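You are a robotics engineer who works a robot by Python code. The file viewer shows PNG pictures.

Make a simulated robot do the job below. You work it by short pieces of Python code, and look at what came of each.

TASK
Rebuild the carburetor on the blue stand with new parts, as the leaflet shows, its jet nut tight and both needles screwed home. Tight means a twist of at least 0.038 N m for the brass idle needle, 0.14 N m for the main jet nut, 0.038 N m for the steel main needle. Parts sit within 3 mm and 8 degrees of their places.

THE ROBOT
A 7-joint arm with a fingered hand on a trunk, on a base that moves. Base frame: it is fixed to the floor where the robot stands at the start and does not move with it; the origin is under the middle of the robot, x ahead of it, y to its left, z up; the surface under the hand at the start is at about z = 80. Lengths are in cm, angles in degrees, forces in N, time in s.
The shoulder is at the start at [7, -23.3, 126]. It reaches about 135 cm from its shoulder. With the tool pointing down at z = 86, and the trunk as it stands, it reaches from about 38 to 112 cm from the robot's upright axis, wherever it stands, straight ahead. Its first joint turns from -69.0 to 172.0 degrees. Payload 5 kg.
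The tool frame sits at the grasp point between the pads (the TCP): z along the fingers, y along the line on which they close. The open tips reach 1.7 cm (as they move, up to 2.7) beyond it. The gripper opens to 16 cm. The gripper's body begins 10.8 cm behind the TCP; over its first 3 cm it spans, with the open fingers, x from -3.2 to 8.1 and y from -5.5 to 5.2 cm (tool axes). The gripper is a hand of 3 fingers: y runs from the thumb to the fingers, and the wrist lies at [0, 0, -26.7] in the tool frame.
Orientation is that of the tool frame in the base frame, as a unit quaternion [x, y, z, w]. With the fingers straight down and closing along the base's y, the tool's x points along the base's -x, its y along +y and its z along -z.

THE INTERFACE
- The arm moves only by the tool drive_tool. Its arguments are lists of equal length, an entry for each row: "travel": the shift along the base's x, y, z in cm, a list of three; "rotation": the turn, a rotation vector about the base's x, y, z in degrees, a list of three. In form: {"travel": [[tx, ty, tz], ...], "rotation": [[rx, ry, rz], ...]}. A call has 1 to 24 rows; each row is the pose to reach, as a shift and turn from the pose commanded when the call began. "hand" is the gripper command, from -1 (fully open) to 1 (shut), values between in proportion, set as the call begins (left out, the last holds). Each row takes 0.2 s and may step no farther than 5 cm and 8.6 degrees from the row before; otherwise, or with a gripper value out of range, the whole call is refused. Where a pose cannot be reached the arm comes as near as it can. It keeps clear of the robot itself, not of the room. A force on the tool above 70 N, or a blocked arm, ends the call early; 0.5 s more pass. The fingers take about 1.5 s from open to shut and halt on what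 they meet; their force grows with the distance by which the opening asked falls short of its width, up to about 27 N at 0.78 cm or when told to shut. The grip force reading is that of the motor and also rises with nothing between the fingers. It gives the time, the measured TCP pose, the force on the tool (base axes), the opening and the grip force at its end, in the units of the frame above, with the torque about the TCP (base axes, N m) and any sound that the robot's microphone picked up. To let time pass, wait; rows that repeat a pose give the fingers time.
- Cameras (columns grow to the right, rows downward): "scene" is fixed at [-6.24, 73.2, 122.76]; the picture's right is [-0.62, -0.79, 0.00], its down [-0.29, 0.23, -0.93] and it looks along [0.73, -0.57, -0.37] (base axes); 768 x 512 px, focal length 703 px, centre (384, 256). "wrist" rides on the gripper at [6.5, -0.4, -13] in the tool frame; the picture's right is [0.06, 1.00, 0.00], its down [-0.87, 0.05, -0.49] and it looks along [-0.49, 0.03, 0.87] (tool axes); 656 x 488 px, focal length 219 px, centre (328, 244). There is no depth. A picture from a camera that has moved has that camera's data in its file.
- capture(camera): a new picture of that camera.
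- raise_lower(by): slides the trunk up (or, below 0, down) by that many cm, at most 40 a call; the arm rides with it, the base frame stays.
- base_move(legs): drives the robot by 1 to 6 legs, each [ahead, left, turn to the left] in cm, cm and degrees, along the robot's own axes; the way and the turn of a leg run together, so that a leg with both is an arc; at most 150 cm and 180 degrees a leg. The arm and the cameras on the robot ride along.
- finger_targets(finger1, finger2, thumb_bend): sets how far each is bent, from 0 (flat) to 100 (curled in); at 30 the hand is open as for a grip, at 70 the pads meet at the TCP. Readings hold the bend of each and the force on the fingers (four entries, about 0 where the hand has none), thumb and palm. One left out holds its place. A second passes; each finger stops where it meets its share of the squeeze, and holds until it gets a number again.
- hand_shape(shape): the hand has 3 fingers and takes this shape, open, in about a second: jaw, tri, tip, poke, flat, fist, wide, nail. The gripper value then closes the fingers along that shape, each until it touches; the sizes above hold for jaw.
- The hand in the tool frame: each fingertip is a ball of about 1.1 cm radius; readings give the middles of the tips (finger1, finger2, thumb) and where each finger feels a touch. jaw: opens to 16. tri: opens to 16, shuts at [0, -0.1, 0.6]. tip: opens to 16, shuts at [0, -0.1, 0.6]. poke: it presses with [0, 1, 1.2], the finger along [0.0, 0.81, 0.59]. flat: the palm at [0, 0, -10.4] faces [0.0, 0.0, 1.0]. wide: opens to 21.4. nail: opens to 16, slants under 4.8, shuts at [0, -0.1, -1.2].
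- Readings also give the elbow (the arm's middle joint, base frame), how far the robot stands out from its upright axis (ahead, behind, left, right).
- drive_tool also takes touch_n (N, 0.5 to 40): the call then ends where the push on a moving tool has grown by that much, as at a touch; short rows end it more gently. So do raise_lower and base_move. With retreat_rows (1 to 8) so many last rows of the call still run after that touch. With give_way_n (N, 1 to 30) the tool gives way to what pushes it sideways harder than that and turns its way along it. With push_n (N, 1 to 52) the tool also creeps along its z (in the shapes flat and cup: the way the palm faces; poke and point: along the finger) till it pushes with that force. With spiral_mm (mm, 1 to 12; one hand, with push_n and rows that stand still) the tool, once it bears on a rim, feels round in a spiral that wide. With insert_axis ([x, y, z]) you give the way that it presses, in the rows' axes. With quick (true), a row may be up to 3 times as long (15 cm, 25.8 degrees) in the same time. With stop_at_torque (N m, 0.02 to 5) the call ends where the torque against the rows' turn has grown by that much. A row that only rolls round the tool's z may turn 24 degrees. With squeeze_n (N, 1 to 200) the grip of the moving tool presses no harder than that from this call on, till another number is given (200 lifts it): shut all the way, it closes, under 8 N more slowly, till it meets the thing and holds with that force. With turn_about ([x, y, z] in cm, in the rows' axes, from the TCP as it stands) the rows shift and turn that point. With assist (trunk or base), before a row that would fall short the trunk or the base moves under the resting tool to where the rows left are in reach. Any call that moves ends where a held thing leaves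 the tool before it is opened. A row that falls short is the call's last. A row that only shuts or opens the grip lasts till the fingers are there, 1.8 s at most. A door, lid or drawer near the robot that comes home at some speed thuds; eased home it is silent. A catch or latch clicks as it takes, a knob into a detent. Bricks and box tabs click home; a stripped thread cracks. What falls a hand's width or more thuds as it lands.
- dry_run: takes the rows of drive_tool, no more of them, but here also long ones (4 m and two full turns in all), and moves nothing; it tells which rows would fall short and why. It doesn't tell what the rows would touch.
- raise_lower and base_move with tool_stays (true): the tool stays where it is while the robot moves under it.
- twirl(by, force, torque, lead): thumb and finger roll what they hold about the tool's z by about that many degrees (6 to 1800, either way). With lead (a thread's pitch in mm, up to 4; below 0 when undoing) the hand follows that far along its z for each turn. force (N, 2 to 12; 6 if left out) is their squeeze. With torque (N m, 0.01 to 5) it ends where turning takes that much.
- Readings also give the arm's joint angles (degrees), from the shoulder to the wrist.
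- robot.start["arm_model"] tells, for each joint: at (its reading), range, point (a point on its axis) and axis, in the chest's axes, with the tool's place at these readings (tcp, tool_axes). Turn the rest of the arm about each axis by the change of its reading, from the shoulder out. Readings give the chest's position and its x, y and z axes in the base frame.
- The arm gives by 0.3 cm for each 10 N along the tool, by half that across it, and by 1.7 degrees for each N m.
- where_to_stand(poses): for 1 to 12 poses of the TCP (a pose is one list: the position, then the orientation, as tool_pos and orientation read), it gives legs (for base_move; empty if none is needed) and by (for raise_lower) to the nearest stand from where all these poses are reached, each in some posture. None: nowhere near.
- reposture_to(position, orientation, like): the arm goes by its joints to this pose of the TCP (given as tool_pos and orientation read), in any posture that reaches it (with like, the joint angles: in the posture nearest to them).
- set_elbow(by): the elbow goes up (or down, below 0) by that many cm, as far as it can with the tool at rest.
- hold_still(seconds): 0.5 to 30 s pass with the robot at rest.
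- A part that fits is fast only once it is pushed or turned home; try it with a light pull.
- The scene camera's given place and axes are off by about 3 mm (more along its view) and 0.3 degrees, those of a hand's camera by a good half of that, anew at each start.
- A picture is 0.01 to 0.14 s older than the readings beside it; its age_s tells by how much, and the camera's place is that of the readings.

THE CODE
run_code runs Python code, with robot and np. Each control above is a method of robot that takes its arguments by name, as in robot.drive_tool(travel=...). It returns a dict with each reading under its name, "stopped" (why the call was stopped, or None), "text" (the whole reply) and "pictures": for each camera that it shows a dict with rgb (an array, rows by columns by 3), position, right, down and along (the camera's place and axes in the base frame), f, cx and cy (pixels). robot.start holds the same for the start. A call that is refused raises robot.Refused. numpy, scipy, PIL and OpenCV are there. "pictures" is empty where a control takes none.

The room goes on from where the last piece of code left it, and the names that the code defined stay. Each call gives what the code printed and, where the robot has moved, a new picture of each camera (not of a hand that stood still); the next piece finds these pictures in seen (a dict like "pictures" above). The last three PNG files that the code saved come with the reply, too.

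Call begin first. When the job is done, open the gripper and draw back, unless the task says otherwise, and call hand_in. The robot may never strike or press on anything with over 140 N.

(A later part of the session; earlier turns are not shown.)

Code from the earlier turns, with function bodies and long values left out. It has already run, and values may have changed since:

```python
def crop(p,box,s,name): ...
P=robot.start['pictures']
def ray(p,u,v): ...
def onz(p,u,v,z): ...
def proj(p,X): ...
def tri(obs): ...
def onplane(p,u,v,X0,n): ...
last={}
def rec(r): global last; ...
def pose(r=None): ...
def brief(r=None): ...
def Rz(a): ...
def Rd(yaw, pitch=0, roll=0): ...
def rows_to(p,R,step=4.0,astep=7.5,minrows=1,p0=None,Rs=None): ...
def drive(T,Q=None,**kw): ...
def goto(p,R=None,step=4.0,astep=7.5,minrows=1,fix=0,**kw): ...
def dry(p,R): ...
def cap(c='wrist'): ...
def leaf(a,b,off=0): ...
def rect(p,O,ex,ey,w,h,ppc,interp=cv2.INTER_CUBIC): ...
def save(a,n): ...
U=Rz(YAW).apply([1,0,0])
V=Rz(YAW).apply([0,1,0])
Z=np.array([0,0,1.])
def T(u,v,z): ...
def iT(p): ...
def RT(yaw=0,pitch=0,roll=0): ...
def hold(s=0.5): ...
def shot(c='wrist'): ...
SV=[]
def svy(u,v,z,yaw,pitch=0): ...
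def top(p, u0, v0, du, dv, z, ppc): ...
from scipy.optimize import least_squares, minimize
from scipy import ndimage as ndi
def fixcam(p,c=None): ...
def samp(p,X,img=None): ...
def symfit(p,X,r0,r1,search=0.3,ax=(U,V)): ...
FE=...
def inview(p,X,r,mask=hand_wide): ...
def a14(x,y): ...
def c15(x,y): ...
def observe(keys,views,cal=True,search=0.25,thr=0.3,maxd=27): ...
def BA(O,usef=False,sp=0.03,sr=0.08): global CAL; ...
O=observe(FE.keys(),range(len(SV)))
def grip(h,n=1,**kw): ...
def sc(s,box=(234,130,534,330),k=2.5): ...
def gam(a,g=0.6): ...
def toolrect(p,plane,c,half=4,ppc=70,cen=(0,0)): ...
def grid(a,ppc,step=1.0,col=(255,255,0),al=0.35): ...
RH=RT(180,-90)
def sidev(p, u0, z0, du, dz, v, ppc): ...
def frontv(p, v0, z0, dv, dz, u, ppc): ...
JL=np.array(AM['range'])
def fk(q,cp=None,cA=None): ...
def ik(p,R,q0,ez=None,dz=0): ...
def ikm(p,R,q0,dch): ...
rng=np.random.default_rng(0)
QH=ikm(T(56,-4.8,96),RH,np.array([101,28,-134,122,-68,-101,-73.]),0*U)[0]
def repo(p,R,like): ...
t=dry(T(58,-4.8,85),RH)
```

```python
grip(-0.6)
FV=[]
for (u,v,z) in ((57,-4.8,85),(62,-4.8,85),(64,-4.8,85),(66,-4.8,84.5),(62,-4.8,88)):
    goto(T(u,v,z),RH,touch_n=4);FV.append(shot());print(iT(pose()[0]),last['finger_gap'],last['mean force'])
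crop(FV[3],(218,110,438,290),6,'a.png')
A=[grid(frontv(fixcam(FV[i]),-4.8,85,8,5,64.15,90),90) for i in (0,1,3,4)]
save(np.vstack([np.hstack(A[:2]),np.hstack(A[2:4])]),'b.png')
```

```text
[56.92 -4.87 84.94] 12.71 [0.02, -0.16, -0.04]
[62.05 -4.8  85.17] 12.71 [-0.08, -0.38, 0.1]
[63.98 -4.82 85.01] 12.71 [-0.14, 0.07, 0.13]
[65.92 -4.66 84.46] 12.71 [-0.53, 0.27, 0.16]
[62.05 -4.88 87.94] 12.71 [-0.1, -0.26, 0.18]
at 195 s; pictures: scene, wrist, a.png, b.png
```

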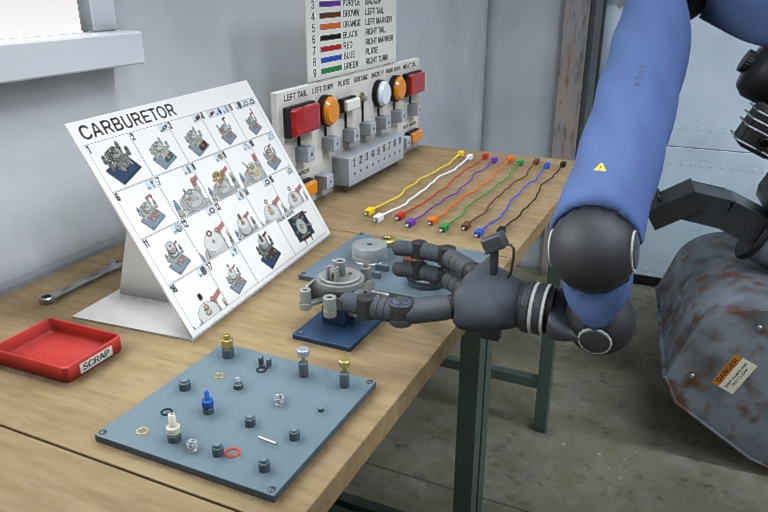

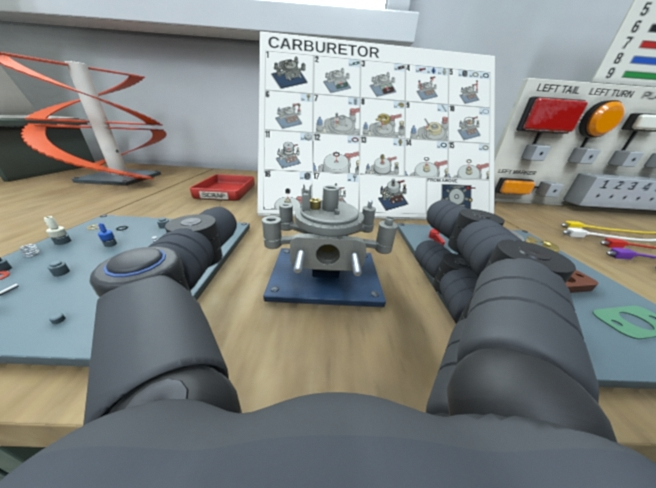

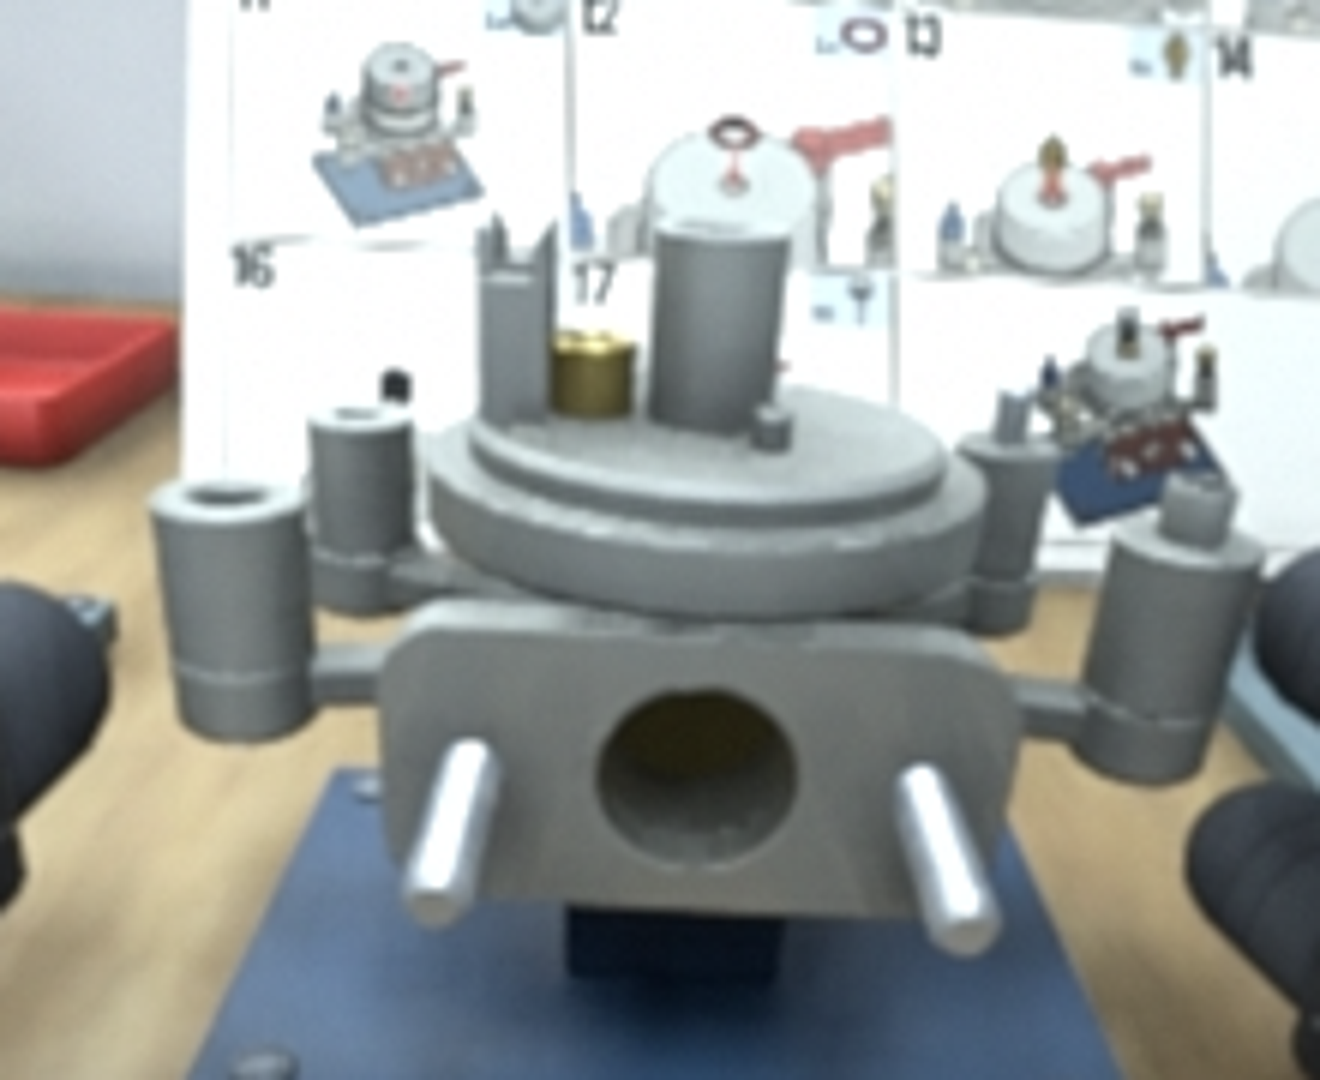

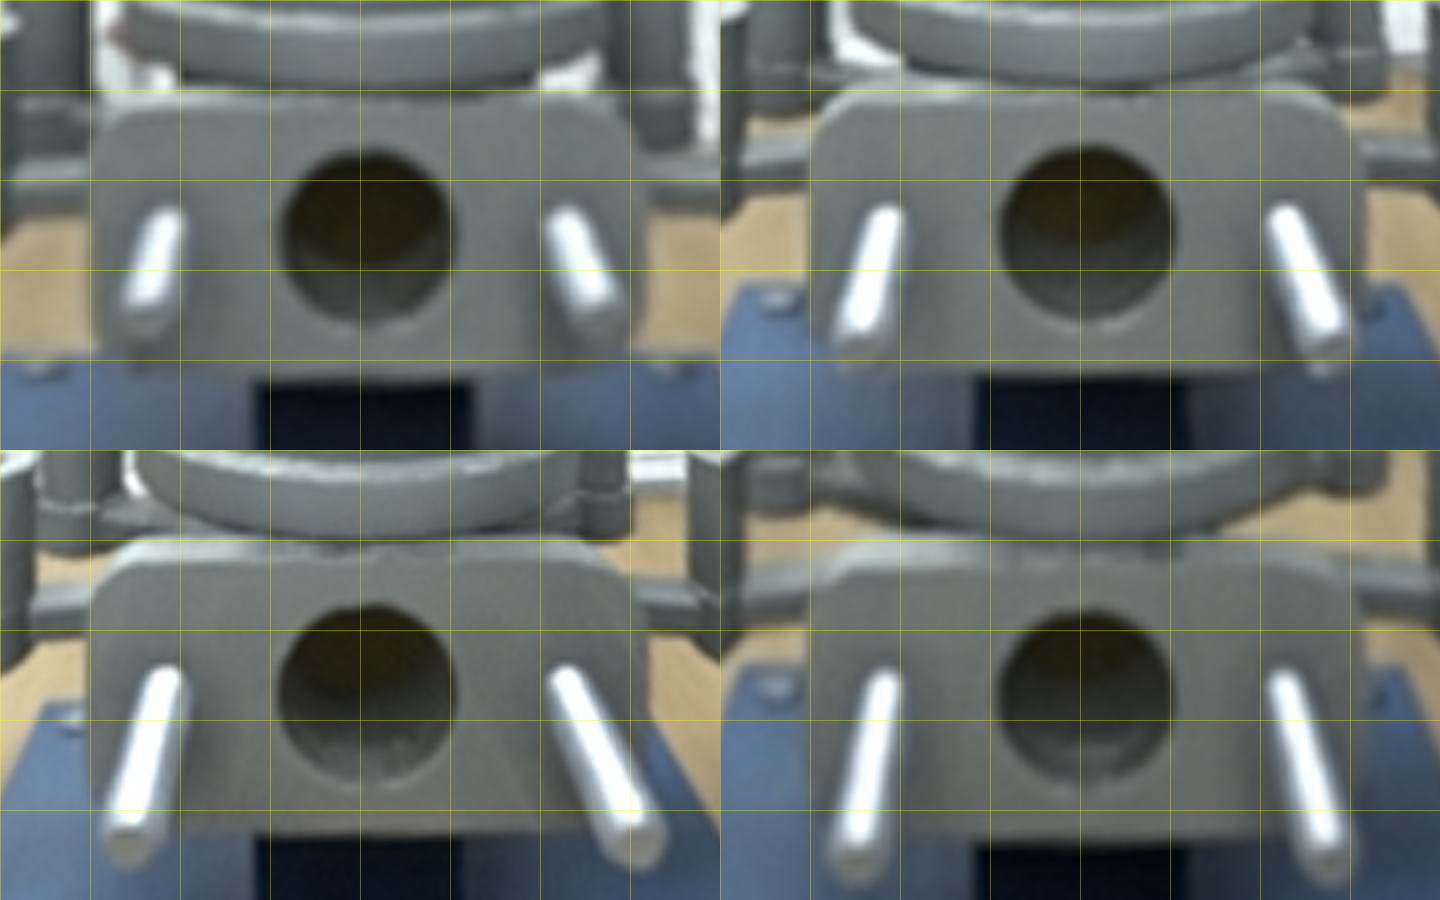

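```python
def lum(p): 
    return p['rgb'].astype(np.float32).mean(2)
def edges(p,X,r,ax=(U,V),pol=1,w=0.2,n=48,img=None,arc=None,ming=0):
    # pol=+1: brighter outside. returns in-plane edge points (n,2) and strengths
    img=lum(p) if img is None else img
    co=ndi.spline_filter(img,3)
    th=np.linspace(0,2*np.pi,n,endpoint=False) if arc is None else np.radians(np.concatenate([np.linspace(a,b,max(3,int(n*abs(b-a)/360))) for a,b in arc]))
    rs=np.linspace(r-w,r+w,41)
    D=np.cos(th)[:,None]*ax[0]+np.sin(th)[:,None]*ax[1]
    uv=proj(p,X+rs[None,:,None]*D[:,None,:])-0.5
    I=ndi.map_coordinates(co,[uv[...,1],uv[...,0]],order=3,prefilter=False,mode='nearest')
    G=np.gradient(I,rs,axis=1); G=np.abs(G) if pol==0 else pol*G
    G=ndi.gaussian_filter1d(G,1.5,axis=1)
    k=G.argmax(1);ok=(k>1)&(k<39)&(G.max(1)>ming)
    rr=rs[k]
    return np.stack([rr*np.cos(th),rr*np.sin(th)],1)[ok],G.max(1)[ok]
def circ(p,X,r,ax=(U,V),pol=1,w=0.2,fixr=False,it=2,**kw):
    X=np.array(X,float)
    for _ in range(it):
        E,g=edges(p,X,r,ax,pol,w,**kw)
        if len(E)<6: return X,r,9,len(E)
        wt=np.sqrt(np.clip(g/np.median(g),0,1))
        s=least_squares(lambda x: np.r_[wt*(np.linalg.norm(E-x[:2],axis=1)-x[2]),(x[2]-r)*(30 if fixr else 0)],[0,0,r],loss='cauchy',f_scale=0.02)
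        X=X+s.x[0]*ax[0]+s.x[1]*ax[1]; r=s.x[2]
    return X,r,np.median(np.abs(s.fun[:-1])),len(E)
n0=len(SV);SV+=FV
FE['bore']=(T(64.15,-4.88,84.85),.8,1.3)
O=[o for o in O if o[0]!='bore']
for i in [13,15]+list(range(n0,n0+5)):
    p=fixcam(SV[i]);X,r,res,n=circ(p,FE['bore'][0],1.0,(V,Z),1,0.3 if i>20 else 0.45);print(i,iT(X),round(r,3),round(res,3),n)
    O.append(('bore',i,proj(p,X),0))
for k,r in (('bwhite',.38),('bblue',.28)):
    for i in range(n0+1,n0+5):
        p=fixcam(SV[i]);X,rr,res,n=circ(p,FE[k][0],r,(U,V),1,0.25,fixr=True);print(k,i,iT(X),round(rr,3),round(res,3),n)
s=BA(O,sp=0.04,sr=0.07)
```

```text
13 [64.15 -4.76 84.98] 0.983 0.024 48
15 [64.15 -4.69 85.16] 0.972 0.003 48
26 [64.15 -4.89 84.85] 0.971 0.003 48
27 [64.15 -4.88 84.9 ] 0.978 0.003 48
28 [64.15 -4.88 84.74] 0.988 0.005 48
29 [64.15 -4.88 84.79] 0.994 0.001 48
30 [64.15 -4.87 84.74] 0.978 0.002 48
bwhite 27 [66.09  0.11 86.94] 0.38 0.022 32
bwhite 28 [66.5   0.22 86.94] 0.38 0.03 33
bwhite 29 [66.31  0.01 86.94] 0.38 0.055 18
bwhite 30 [66.35  0.28 86.94] 0.38 0.056 13
bblue 27 [70.27 -0.63 86.94] 0.28 0.025 30
bblue 28 [69.88 -0.34 86.94] 0.28 0.023 31
bblue 29 [70.27 -0.33 86.94] 0.28 0.036 44
bblue 30 [70.31 -0.52 86.94] 0.28 0.026 43
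CAL [-0.107, 0.024, 0.068, 0.141, -0.206, -0.06, 0.0] sd [0.03, 0.04, 0.058, 0.088, 0.083, 0.078, 0.1] rms px 0.05485728459835979 D rms [0.047, 0.048, 0.035, 0.033, 0.032, 0.018]
bblue [70.218, -0.449, 86.736] [0.018, 0.018, 0.058] 13
big [62.097, -21.346, 81.931] [0.05, 0.047, 0.255] 3
bore [64.222, -4.86, 84.875] [0.039, 0.023, 0.047] 7
bwhite [66.413, 0.154, 86.733] [0.018, 0.016, 0.056] 17
gk [62.315, -31.732, 81.16] [0.033, 0.055, 0.236] 3
o1 [74.116, 21.181, 80.964] [0.043, 0.05, 0.142] 8
o2 [70.039, 9.966, 80.94] [0.04, 0.03, 0.123] 8
seat [67.618, -3.552, 88.358] [0.019, 0.017, 0.058] 10
tube [67.615, -4.841, 89.509] [0.019, 0.017, 0.058] 11
w1 [74.13, 24.751, 80.931] [0.042, 0.071, 0.153] 7
w2 [73.719, 12.936, 80.956] [0.051, 0.023, 0.13] 8
wr [63.919, 23.789, 80.91] [0.045, 0.042, 0.145] 7
at 195 s; pictures: none, as the robot has not moved
```

```python
goto(T(56,-4.8,96),RH)
QD=[125,27,-125,98,-68,28,-112]
repo(T(58,-4.8,102),RT(180),QD);brief()
rec(robot.hand_shape(shape='nail'));grip(-0.2)
GV=[]
for (u,v,z,y) in ((60,-31.7,92,189),(60,-31.7,86,189),(62.3,-31.7,85,189)):
    goto(T(u,v,z),RT(y));GV.append(shot());print(iT(pose()[0]),last['joint angles'])
def chroma(p,w): return (p['rgb'].astype(np.float32)*np.array(w)).sum(2)
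for p in GV:
    p=fixcam(p);g=chroma(p,[-.5,1,-.5])
    out=[]
    for X,r in ((T(62.31,-31.73,80.9),1.0),(T(61.9,-29.52,80.9),.35),(T(62.7,-33.95,80.9),.35)):
        X,rr,res,n=circ(p,X,r,pol=1,w=0.25,img=g);out.append(X);print(iT(X),round(rr,3),round(res,3),end=' | ')
    d=iT(out[1]-out[2]);print(np.linalg.norm(d).round(3),np.degrees(np.arctan2(-d[0],d[1])).round(2))
save(grid(top(fixcam(GV[1]),64.5,-31,10,10,80.9,100),100),'a.png')
```

```text
pos [ 53.68  21.93 101.96] z [-0. -0. -1.] y [ 0.46 -0.89 -0.  ] F [-0.4, -0.2, -0.8] T [0.0, -0.02, 0.02] gap 12.71 gf 0.0 ff [0.1, 0.1, 0.0, 0.0, 0.1, 0.1] J [129.8, 26.9, -123.0, 95.5, -74.1, 33.4, -117.3] STOP: None
[ 60.06 -31.51  91.9 ] [128.7, 42.0, -137.1, 90.8, -70.7, 27.3, -147.1]
[ 60.17 -31.88  85.9 ] [123.3, 44.3, -134.3, 91.8, -69.3, 21.9, -146.3]
[ 62.26 -31.63  85.14] [121.4, 42.1, -134.3, 88.0, -68.9, 23.0, -148.1]
[ 62.36 -31.89  80.9 ] 0.99 0.015 | [ 61.96 -29.71  80.9 ] 0.314 0.008 | [ 62.73 -34.04  80.9 ] 0.296 0.013 | 4.4 10.04
[ 62.14 -31.75  80.9 ] 0.983 0.01 | [ 61.77 -29.58  80.9 ] 0.314 0.014 | [ 62.52 -33.92  80.9 ] 0.305 0.007 | 4.411 9.81
[ 62.27 -31.84  80.9 ] 0.985 0.011 | [ 61.88 -29.65  80.9 ] 0.323 0.002 | [ 62.66 -34.03  80.9 ] 0.322 0.015 | 4.449 10.05
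at 211 s; pictures: scene, wrist, a.png
```

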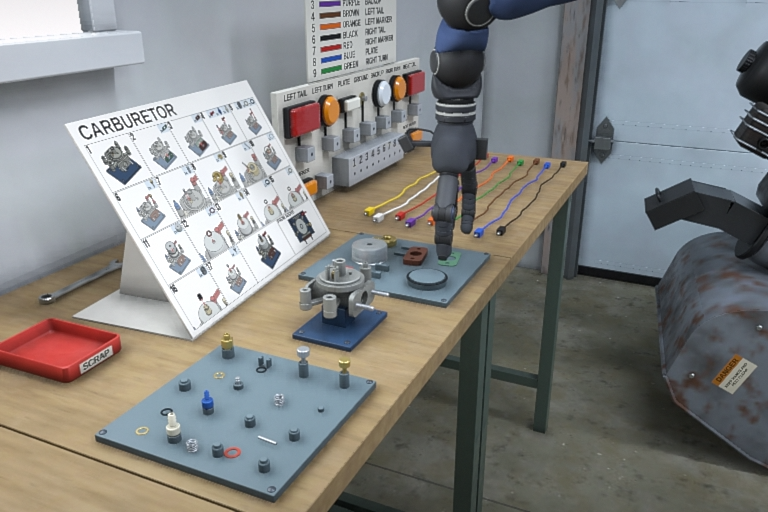

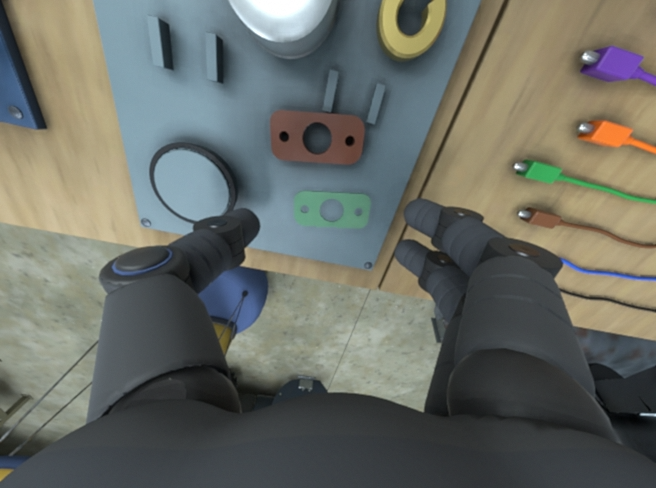

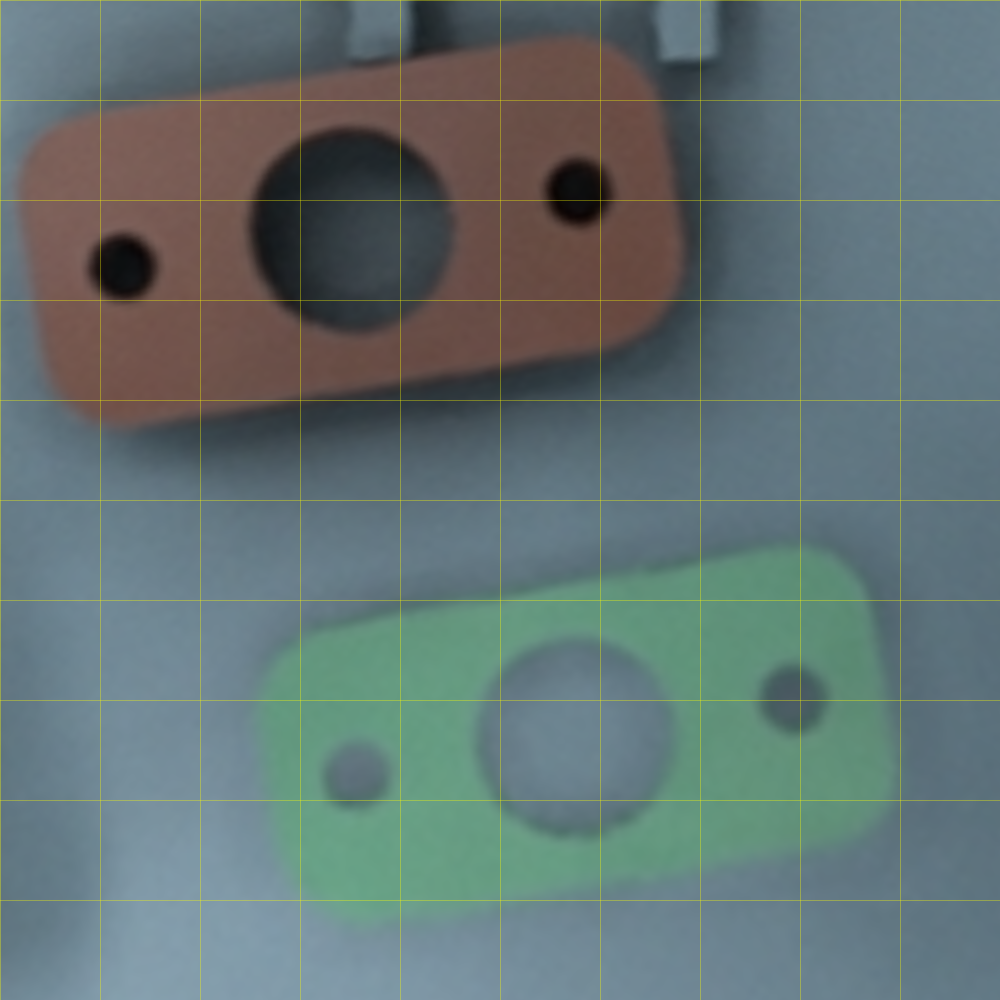

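```python
sc_imgs=[cap('scene') for i in range(1)]
S0=dict(P['scene'])
sobs=[]
for k,r0,r1 in (('w1',.2,.95),('o1',.2,.85),('w2',.2,.95),('wr',.2,.8),('bwhite',.1,.6),('bblue',.1,.5),('tube',.2,.65)):
    Xf,c=symfit(S0,FE[k][0],r0,r1,0.8);print(k,iT(Xf),iT(FE[k][0]),round(c,2));sobs.append((FE[k][0],proj(S0,Xf),c))
Xg=T(62.26,-31.8,80.9)
X,rr,res,n=circ(S0,Xg,1.0,pol=1,w=0.8,img=chroma(S0,[-.5,1,-.5]),fixr=True,it=3);print(iT(X),res);sobs.append((Xg,proj(S0,X),0))
def fs(x): 
    q=fixcam(S0,np.r_[x,0]);return np.r_[np.ravel([(proj(q,X)-uv)/0.5 for X,uv,c in sobs if c<0.5]),x[:3]/np.array([.3,.3,.5]),x[3:]/.3]
s=least_squares(fs,np.zeros(6),loss='soft_l1');SCAL=np.r_[s.x,0];print(SCAL,(s.fun[:-6]*.5).round(1))
A=[grid(top(fixcam(p),69.5,-26,16,20,81.7,35),35) for p in (SV[23],SV[24],GV[0],SV[25])]
save(np.vstack([np.hstack(A[:2]),np.hstack(A[2:4])]),'a.png')
crop(S0,(340,225,480,300),9,'b.png')
```

```text
w1 [74.01 25.2  80.93] [74.13 24.75 80.93] 0.16
o1 [74.06 21.67 80.96] [74.12 21.18 80.96] 0.6
w2 [73.56 13.55 80.96] [73.72 12.94 80.96] 0.51
wr [63.81 24.27 80.91] [63.92 23.79 80.91] 0.37
bwhite [66.19  0.88 86.73] [66.41  0.15 86.73] 0.04
bblue [69.95  0.27 86.74] [70.22 -0.45 86.74] 0.09
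tube [67.3  -3.98 89.51] [67.61 -4.84 89.51] 0.08
[ 62.14 -30.89  80.9 ] 0.101088260257264
[ 0.06 -0.18  0.11  0.1   0.06 -0.11  0.  ] [ 0.1  0.1  0.1 -0.  -0.  -0.1 -0.2 -0.1 -0.2 -0.3  0.2  0.3]
at 211 s; pictures: a.png, b.png
```

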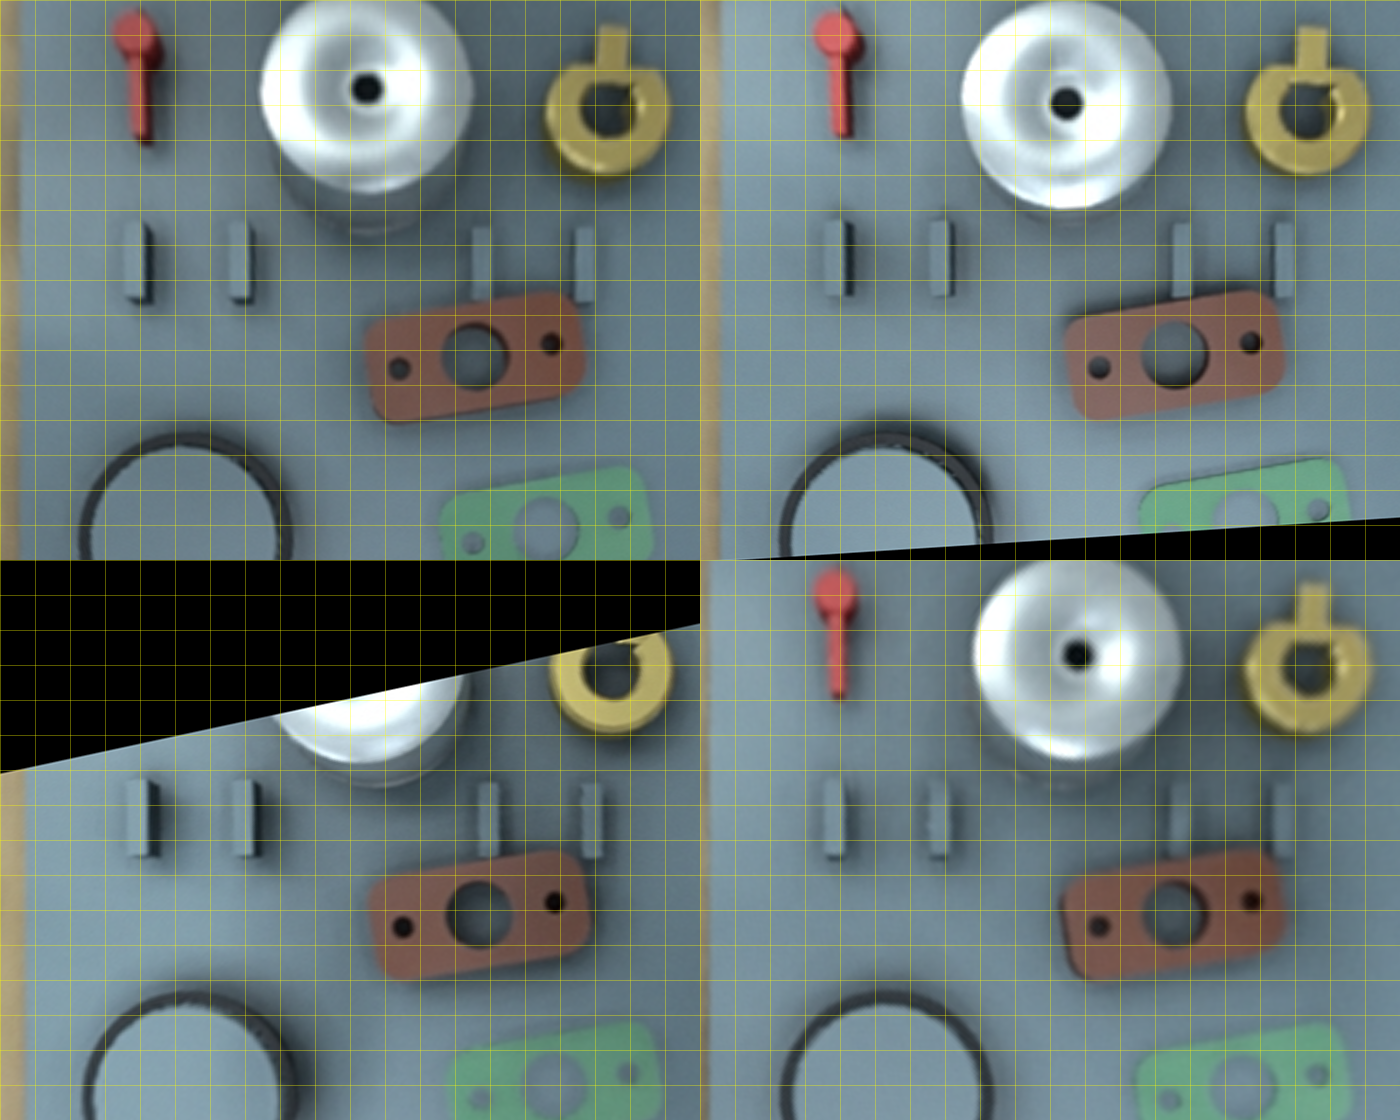

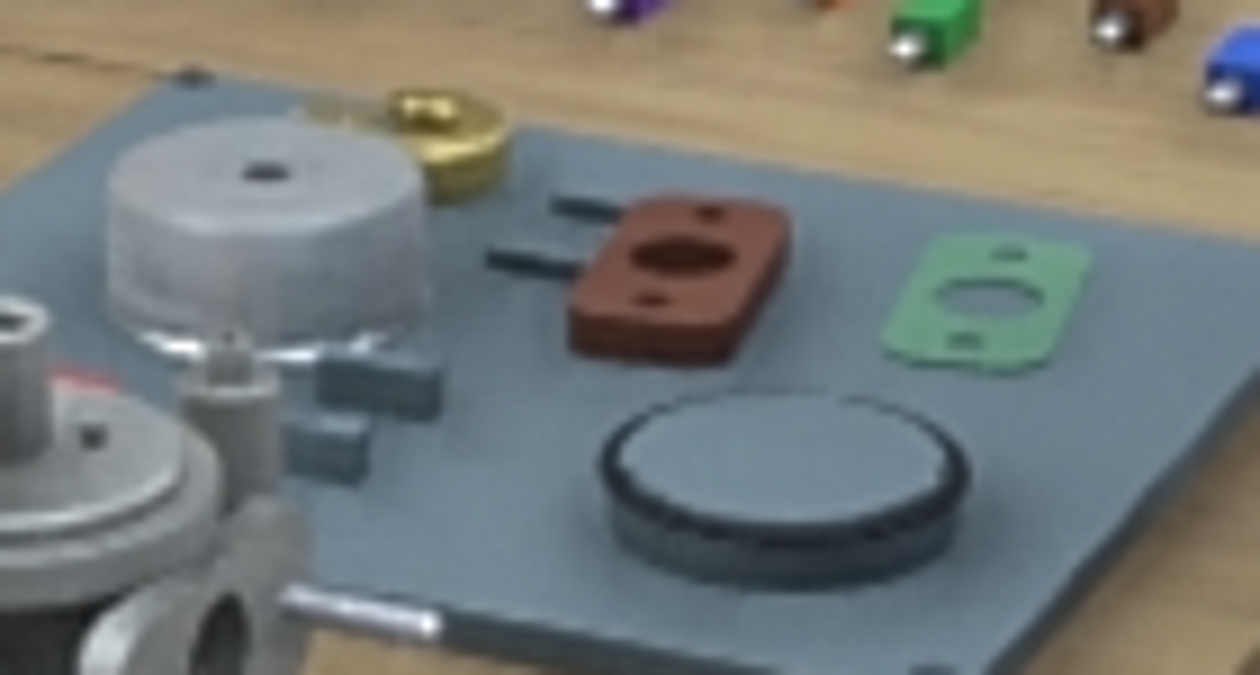

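```python
def meas_gk(p):
    p=fixcam(p);g=chroma(p,[-.5,1,-.5])
    X,rr,res,n=circ(p,T(62.26,-31.8,80.9),1.0,pol=1,w=0.35,img=g,it=3)
    return X,rr,res
acc=np.zeros(3);log=[]
mv=[(0,0,0),(.5,0,0),(0,.5,0),(-1,0,0),(0,-1,0),(.05,0,0),(.05,0,0),(.05,0,0),(0,.05,0),(0,.05,0),(0,.05,0),(0,0,3),(0,0,-3),(3,3,2),(-3,-3,-2),(.35,.35,0)]
for m in mv:
    drive([T(*m)]);r1=iT(pose()[0]);acc+=m
    p=shot();X,rr,res=meas_gk(p);rd=iT(pose()[0])
    vis=rd-(iT(X)-[62.26,-31.8,80.9])
    print(m,'read0-cmd',r1-acc,'read-cmd',rd-acc,'vision-cmd',(vis-acc)[:2].round(3).tolist(),round(rr,3),(pose()[1]*RT(189).inv()).as_rotvec(degrees=True))
```

```text
(0, 0, 0) read0-cmd [ 62.23 -31.71  85.09] read-cmd [ 62.22 -31.72  85.08] vision-cmd [62.247, -31.657] 0.988 [-0.11 -0.04  0.36]
(0.5, 0, 0) read0-cmd [ 62.13 -31.73  85.02] read-cmd [ 62.09 -31.74  85.03] vision-cmd [62.066, -31.61] 0.98 [-0.11 -0.04  0.36]
(0, 0.5, 0) read0-cmd [ 62.23 -31.66  85.25] read-cmd [ 62.22 -31.67  85.23] vision-cmd [62.303, -31.666] 0.983 [-0.11 -0.04  0.36]
(-1, 0, 0) read0-cmd [ 62.06 -31.6   85.2 ] read-cmd [ 62.2  -31.66  85.11] vision-cmd [62.225, -31.669] 0.981 [-0.14  0.07  0.36]
(0, -1, 0) read0-cmd [ 62.15 -31.69  85.04] read-cmd [ 62.13 -31.7   85.03] vision-cmd [62.143, -31.615] 0.993 [-0.14  0.07  0.36]
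(0.05, 0, 0) read0-cmd [ 62.08 -31.69  85.04] read-cmd [ 62.08 -31.69  85.04] vision-cmd [62.094, -31.608] 0.986 [-0.11 -0.04  0.36]
(0.05, 0, 0) read0-cmd [ 62.15 -31.58  85.13] read-cmd [ 62.13 -31.59  85.12] vision-cmd [62.073, -31.524] 0.984 [-0.11 -0.04  0.36]
(0.05, 0, 0) read0-cmd [ 62.08 -31.58  85.12] read-cmd [ 62.08 -31.59  85.12] vision-cmd [62.03, -31.536] 0.981 [-0.11 -0.04  0.36]
(0, 0.05, 0) read0-cmd [ 62.08 -31.64  85.12] read-cmd [ 62.08 -31.63  85.12] vision-cmd [62.026, -31.58] 0.979 [-0.11 -0.04  0.36]
(0, 0.05, 0) read0-cmd [ 62.08 -31.77  85.04] read-cmd [ 62.08 -31.78  85.05] vision-cmd [62.042, -31.819] 0.992 [-0.11 -0.04  0.36]
(0, 0.05, 0) read0-cmd [ 62.14 -31.57  85.08] read-cmd [ 62.14 -31.58  85.07] vision-cmd [62.179, -31.618] 0.984 [-0.11 -0.04  0.36]
(0, 0, 3) read0-cmd [ 62.09 -31.63  85.08] read-cmd [ 62.09 -31.58  85.09] vision-cmd [62.102, -31.494] 0.986 [-0.11 -0.04  0.36]
(0, 0, -3) read0-cmd [ 62.03 -31.53  85.19] read-cmd [ 62.06 -31.5   85.18] vision-cmd [62.018, -31.532] 0.977 [-0.18  0.18  0.36]
(3, 3, 2) read0-cmd [ 62.18 -31.57  85.06] read-cmd [ 62.23 -31.43  85.1 ] vision-cmd [62.364, -31.321] 0.982 [-0.25  0.04  0.36]
(-3, -3, -2) read0-cmd [ 62.05 -31.38  85.15] read-cmd [ 62.21 -31.47  85.19] vision-cmd [62.235, -31.471] 0.983 [-0.14  0.07  0.25]
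(0.35, 0.35, 0) read0-cmd [ 62.11 -31.47  85.06] read-cmd [ 62.16 -31.48  85.1 ] vision-cmd [62.122, -31.385] 0.989 [-0.25  0.04  0.25]
at 227 s; pictures: scene, wrist
```

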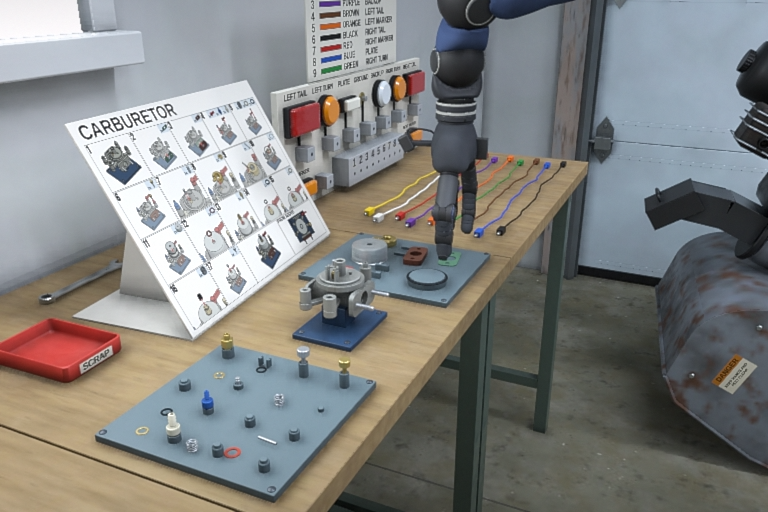

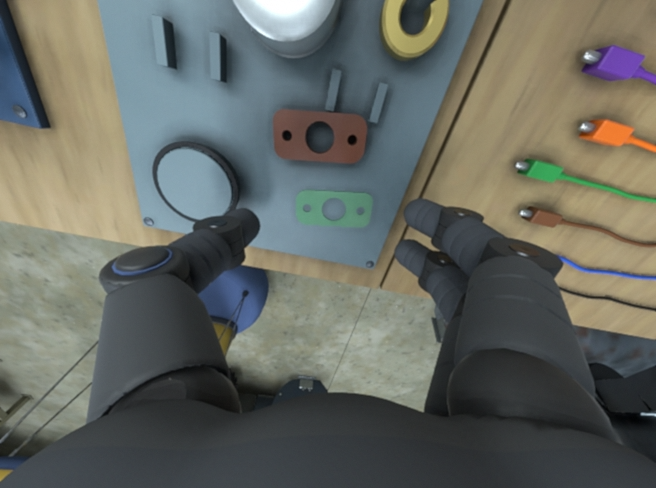

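```python
def plate(p,c,yaw,z,img,pol):
    d=Rz(yaw).apply(V);out=[]
    for k,r in ((0,1.0),(2.2,.33),(-2.2,.33)):
        X=T(c[0],c[1],z)+k*d
        X,rr,res,n=circ(p,X,r,pol=pol,w=0.3,img=img,it=3);out.append(X)
    dd=iT(out[1]-out[2]);return iT(out[0]),iT((out[1]+out[2])/2),np.linalg.norm(dd),np.degrees(np.arctan2(-dd[0],dd[1]))
for p in (SV[23],SV[24],SV[25],SV[22],*GV):
    p=fixcam(p);print(plate(p,(67.36,-29.57),9.5,81.6,chroma(p,[1,-.5,-.5]),1))
def at(): return iT(pose()[0])
def mv(du=0,dv=0,dz=0,n=1,**kw):
    d=T(du,dv,dz);n=max(n,int(np.ceil(np.linalg.norm(d)/4)))
    r=drive([d*(i+1)/n for i in range(n)],**kw)
    if r['stopped']: print('stopped:',r['stopped'])
    return r
def st(): 
    r=last;print('at',at(),'F',iT(r.get('mean force',r['wrist_force'])),'T',iT(r['torque']),'gap',r['finger_gap'],'ff',r['finger forces'],'tips',r['fingertips'],{k:r[k] for k in r if k in('sound','touch','touches')} or '')
mv(dz=8)
goto(T(65,-29.5,93),RT(100));goto(T(67.36,-29.55,90),RT(9.5))
rec(robot.hand_shape(shape='tip'));grip(0.1)
goto(T(67.36,-29.57,84.5),RT(9.5),fix=2);st();print(last['joint angles'])
```

```text
(array([ 67.3 , -29.56,  81.6 ]), array([ 67.31, -29.59,  81.6 ]), np.float64(4.4109395649746), np.float64(9.357880138702864))
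(array([ 67.36, -29.56,  81.6 ]), array([ 67.34, -29.59,  81.6 ]), np.float64(4.409596462227367), np.float64(9.023727053424025))
(array([ 67.37, -29.56,  81.6 ]), array([ 67.38, -29.61,  81.6 ]), np.float64(4.431780996134112), np.float64(9.728531922983072))
(array([ 67.27, -29.54,  81.6 ]), array([ 67.29, -29.55,  81.6 ]), np.float64(4.388804733576488), np.float64(9.713369729832502))
(array([ 67.36, -29.7 ,  81.6 ]), array([ 67.36, -29.69,  81.6 ]), np.float64(4.421538779008503), np.float64(9.267037330093387))
(array([ 67.14, -29.55,  81.6 ]), array([ 67.16, -29.53,  81.6 ]), np.float64(4.447942432693435), np.float64(9.391085852786905))
(array([ 67.33, -29.63,  81.6 ]), array([ 67.31, -29.63,  81.6 ]), np.float64(4.468986772270369), np.float64(9.544768204930245))
at [ 67.38 -29.44  84.69] F [-0.09 -0.18 -0.6 ] T [-0.02 -0.02  0.  ] gap 7.2 ff [0.1, 0.1, 0.0, 0.1, 0.1, 0.1] tips [[1.44, 4.63, 0.68], [-1.51, 4.68, 0.6], [-0.01, -4.73, 0.52]] 
[113.6, 39.1, -124.6, 78.5, -74.7, 21.0, 27.3]
at 239 s; pictures: scene, wrist
```

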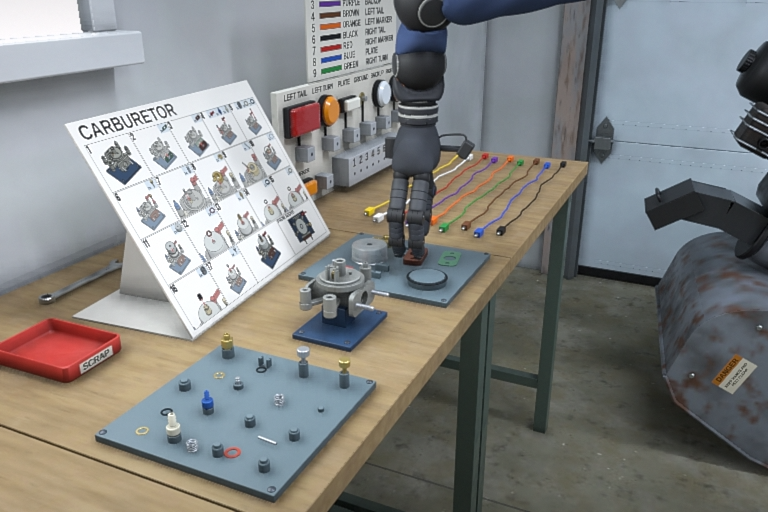

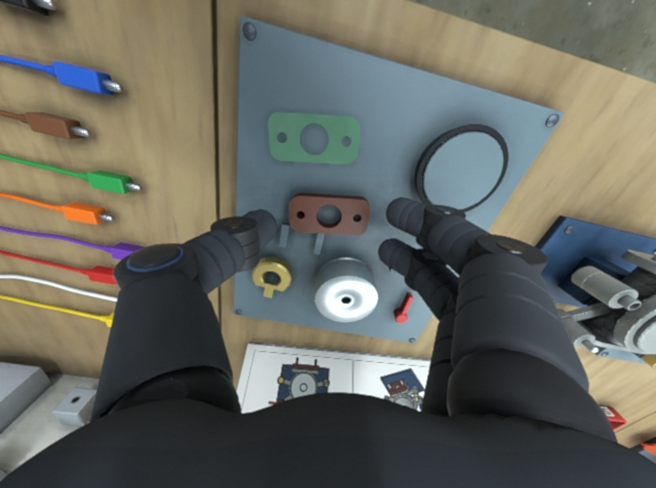

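```python
def down(d,tn=1.5,step=0.1,**kw):
    n=min(24,int(np.ceil(d/step)))
    r=drive([T(0,0,-d*(i+1)/n) for i in range(n)],touch_n=tn,**kw)
    return r
r=mv(dv=-0.1,dz=-1.3)
r=down(1.2);print(r['stopped']);st();hold();print(last['text'])
```

```text
stopped in row 9: the force on the tool changed by as much as was asked; the commanded pose now lies on the row's line, as far along as the tool got
at [ 67.38 -29.65  82.76] F [ 0.09 -0.27  0.1 ] T [ 0.03 -0.01  0.01] gap 7.2 ff [0.2, 0.1, 0.1, 0.0, 0.1, 0.1] tips [[1.44, 4.63, 0.68], [-1.51, 4.68, 0.6], [-0.01, -4.73, 0.52]] 
time: 242.3
tool_pos: [73.5, 4.18, 82.77]
orientation: [-0.312, 0.95, 0.0, 0.0]
wrist_force: [0.2, -0.2, -0.2]
mean force: [0.07, 0.18, 0.12]
torque: [0.01, 0.03, -0.01]
finger_gap: 7.2
gripper_force: 0.0
shape: tip
bend: [52.0, 52.0, 52.0]
finger forces: [0.0, 0.1, 0.1, 0.0, 0.0, 0.0]
fingertips: [[1.44, 4.63, 0.68], [-1.51, 4.68, 0.6], [-0.01, -4.73, 0.52]]
joint angles: [112.2, 39.3, -124.4, 78.5, -73.8, 20.1, 27.5]
elbow: [44.85, -27.21, 128.52]
trunk travel left (down, up): [-52.5, 41.5]
robot x, y, heading: [-24.98, 0.78, 27.0]
stands out: [95.5, 28.0, 28.0, 67.1]
chest position: [-24.41, 0.43, 113.44]
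chest axes: [[0.8918, 0.4524, -0.0051], [-0.4523, 0.8918, 0.0045], [0.0066, -0.0017, 1.0]]
at 242 s; pictures: scene, wrist
```

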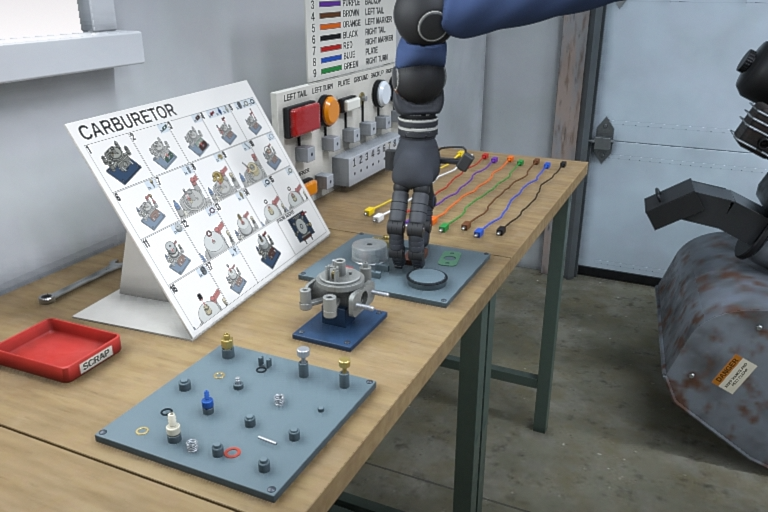

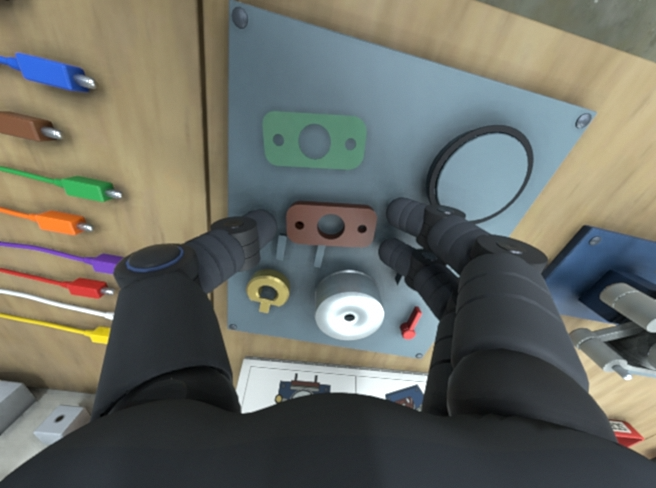

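```python
r=grip(1.0,n=3,squeeze_n=8);hold(1.0);print(last['text'])
mv(dz=0.8,n=2);mv(dz=1.2,n=2);st()
p=fixcam(shot());crop(p,(228,160,428,300),6,'a.png')
```

```text
time: 244.9
tool_pos: [73.49, 4.18, 82.79]
orientation: [-0.312, 0.95, 0.0, 0.0]
wrist_force: [0.1, -0.8, 0.6]
mean force: [0.01, 0.02, 1.18]
torque: [0.0, 0.02, -0.01]
finger_gap: 5.68
gripper_force: 5.3
shape: tip
bend: [56.0, 56.0, 56.0]
finger forces: [1.5, 2.6, 0.1, 0.0, 3.6, 0.0]
fingertips: [[1.46, 3.9, 0.64], [-1.53, 3.9, 0.68], [-0.03, -3.97, 0.52]]
touch: [[1.37, 3.09, 1.0], [-1.54, 3.21, 1.08], [0.02, -3.09, 0.95]]
joint angles: [112.2, 39.4, -124.4, 78.5, -73.8, 20.1, 27.5]
elbow: [44.85, -27.21, 128.52]
trunk travel left (down, up): [-52.5, 41.5]
robot x, y, heading: [-24.98, 0.78, 27.0]
stands out: [95.5, 28.0, 28.0, 67.1]
chest position: [-24.42, 0.43, 113.44]
chest axes: [[0.8918, 0.4524, -0.005], [-0.4523, 0.8918, 0.0045], [0.0065, -0.0017, 1.0]]
stopped: stopped in row 2: the held thing left the tool; the commanded pose is now the measured one
at [ 67.25 -29.61  84.67] F [-0.36  0.18  0.  ] T [ 0.04 -0.02  0.02] gap 3.53 ff [3.5, 4.4, 0.0, 0.0, 7.7, 0.1] tips [[1.46, 3.04, 0.71], [-1.48, 3.12, 0.71], [0.03, -2.92, 0.56]] {'touch': [[1.27, 3.04, 1.93], [-1.11, 3.02, 1.93], [-0.37, -3.17, 1.9]]}
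at 248 s; pictures: scene, wrist, a.png
```

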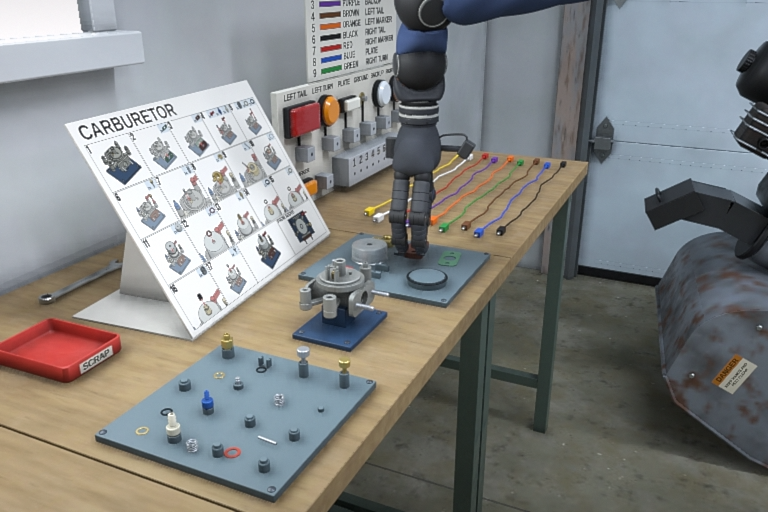

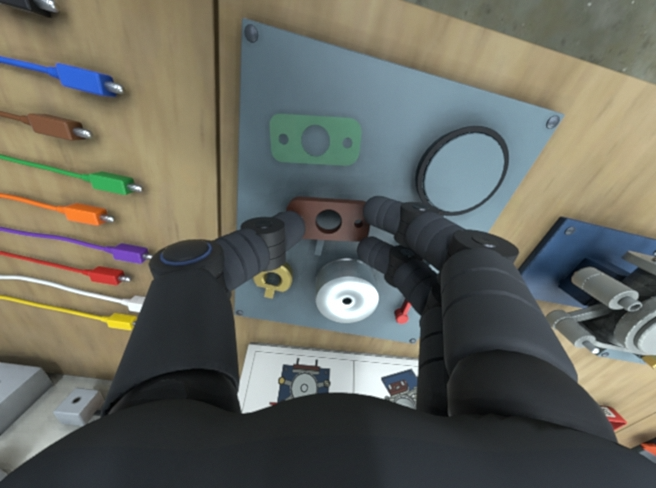

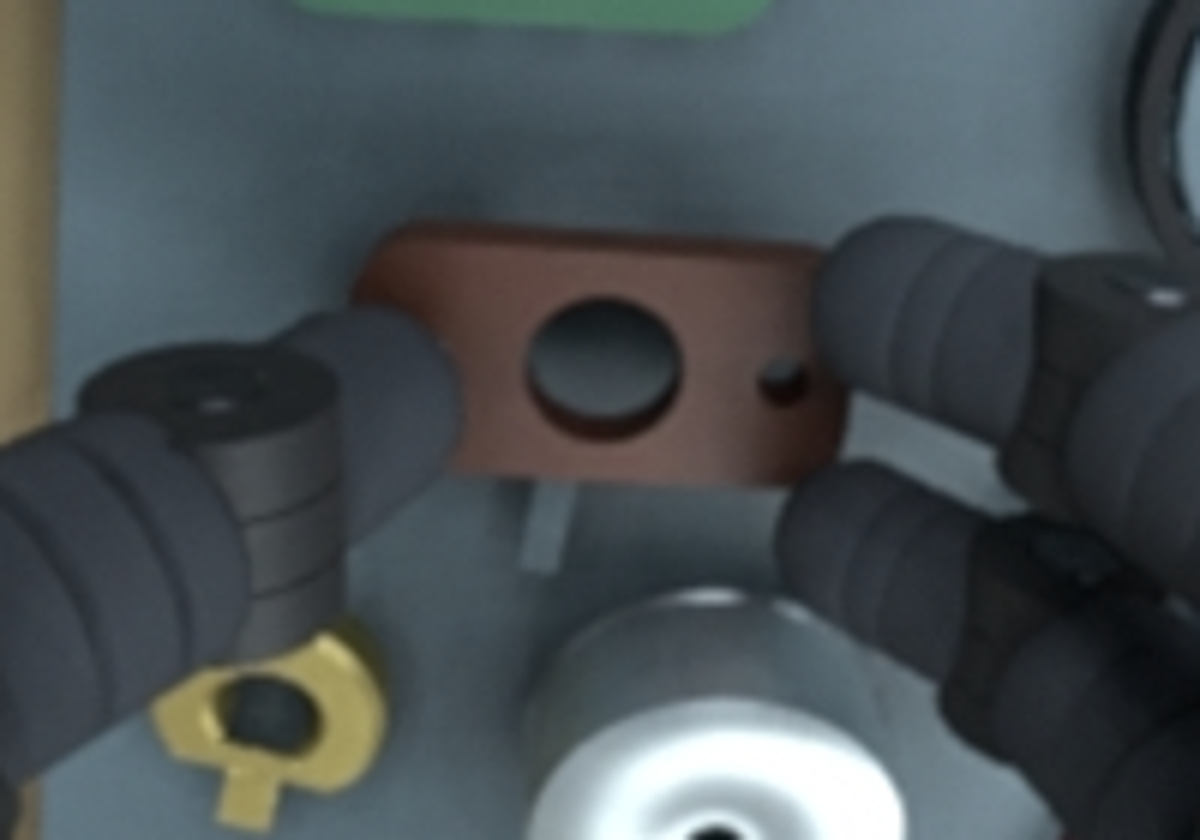

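```python
def totool(X,p=None):
    tp,tR=p['tool'] if p else pose()
    return tR.inv().apply(np.array(X)-tp)
def fromtool(x,p=None):
    tp,tR=p['tool'] if p else pose()
    return tp+tR.apply(np.array(x,float))
img=chroma(p,[1,-.5,-.5])
X0=onz(p,228+604/6,160+368/6,82.8)
X,rr,res,n=circ(p,X0,1.0,pol=1,w=0.3,img=img,it=3,arc=[(120,290)]);print(iT(X),rr,res,totool(X,p))
X,rr,res,n=circ(p,X0,1.0,pol=1,w=0.3,img=lum(p),it=3);print(iT(X),rr,res,totool(X,p))
save(grid(top(p,67.3,-29.6,8,10,82.85,100),100),'a.png')
crop(seen['scene'],(370,220,470,290),10,'b.png')
```

```text
[ 67.4  -29.61  82.8 ] 0.9604125759007159 0.0040948455448446275 [-0.16 -0.03  1.85]
[ 67.39 -29.61  82.8 ] 0.9778346518177315 0.002215212651042797 [-0.15 -0.03  1.85]
at 248 s; pictures: a.png, b.png
```

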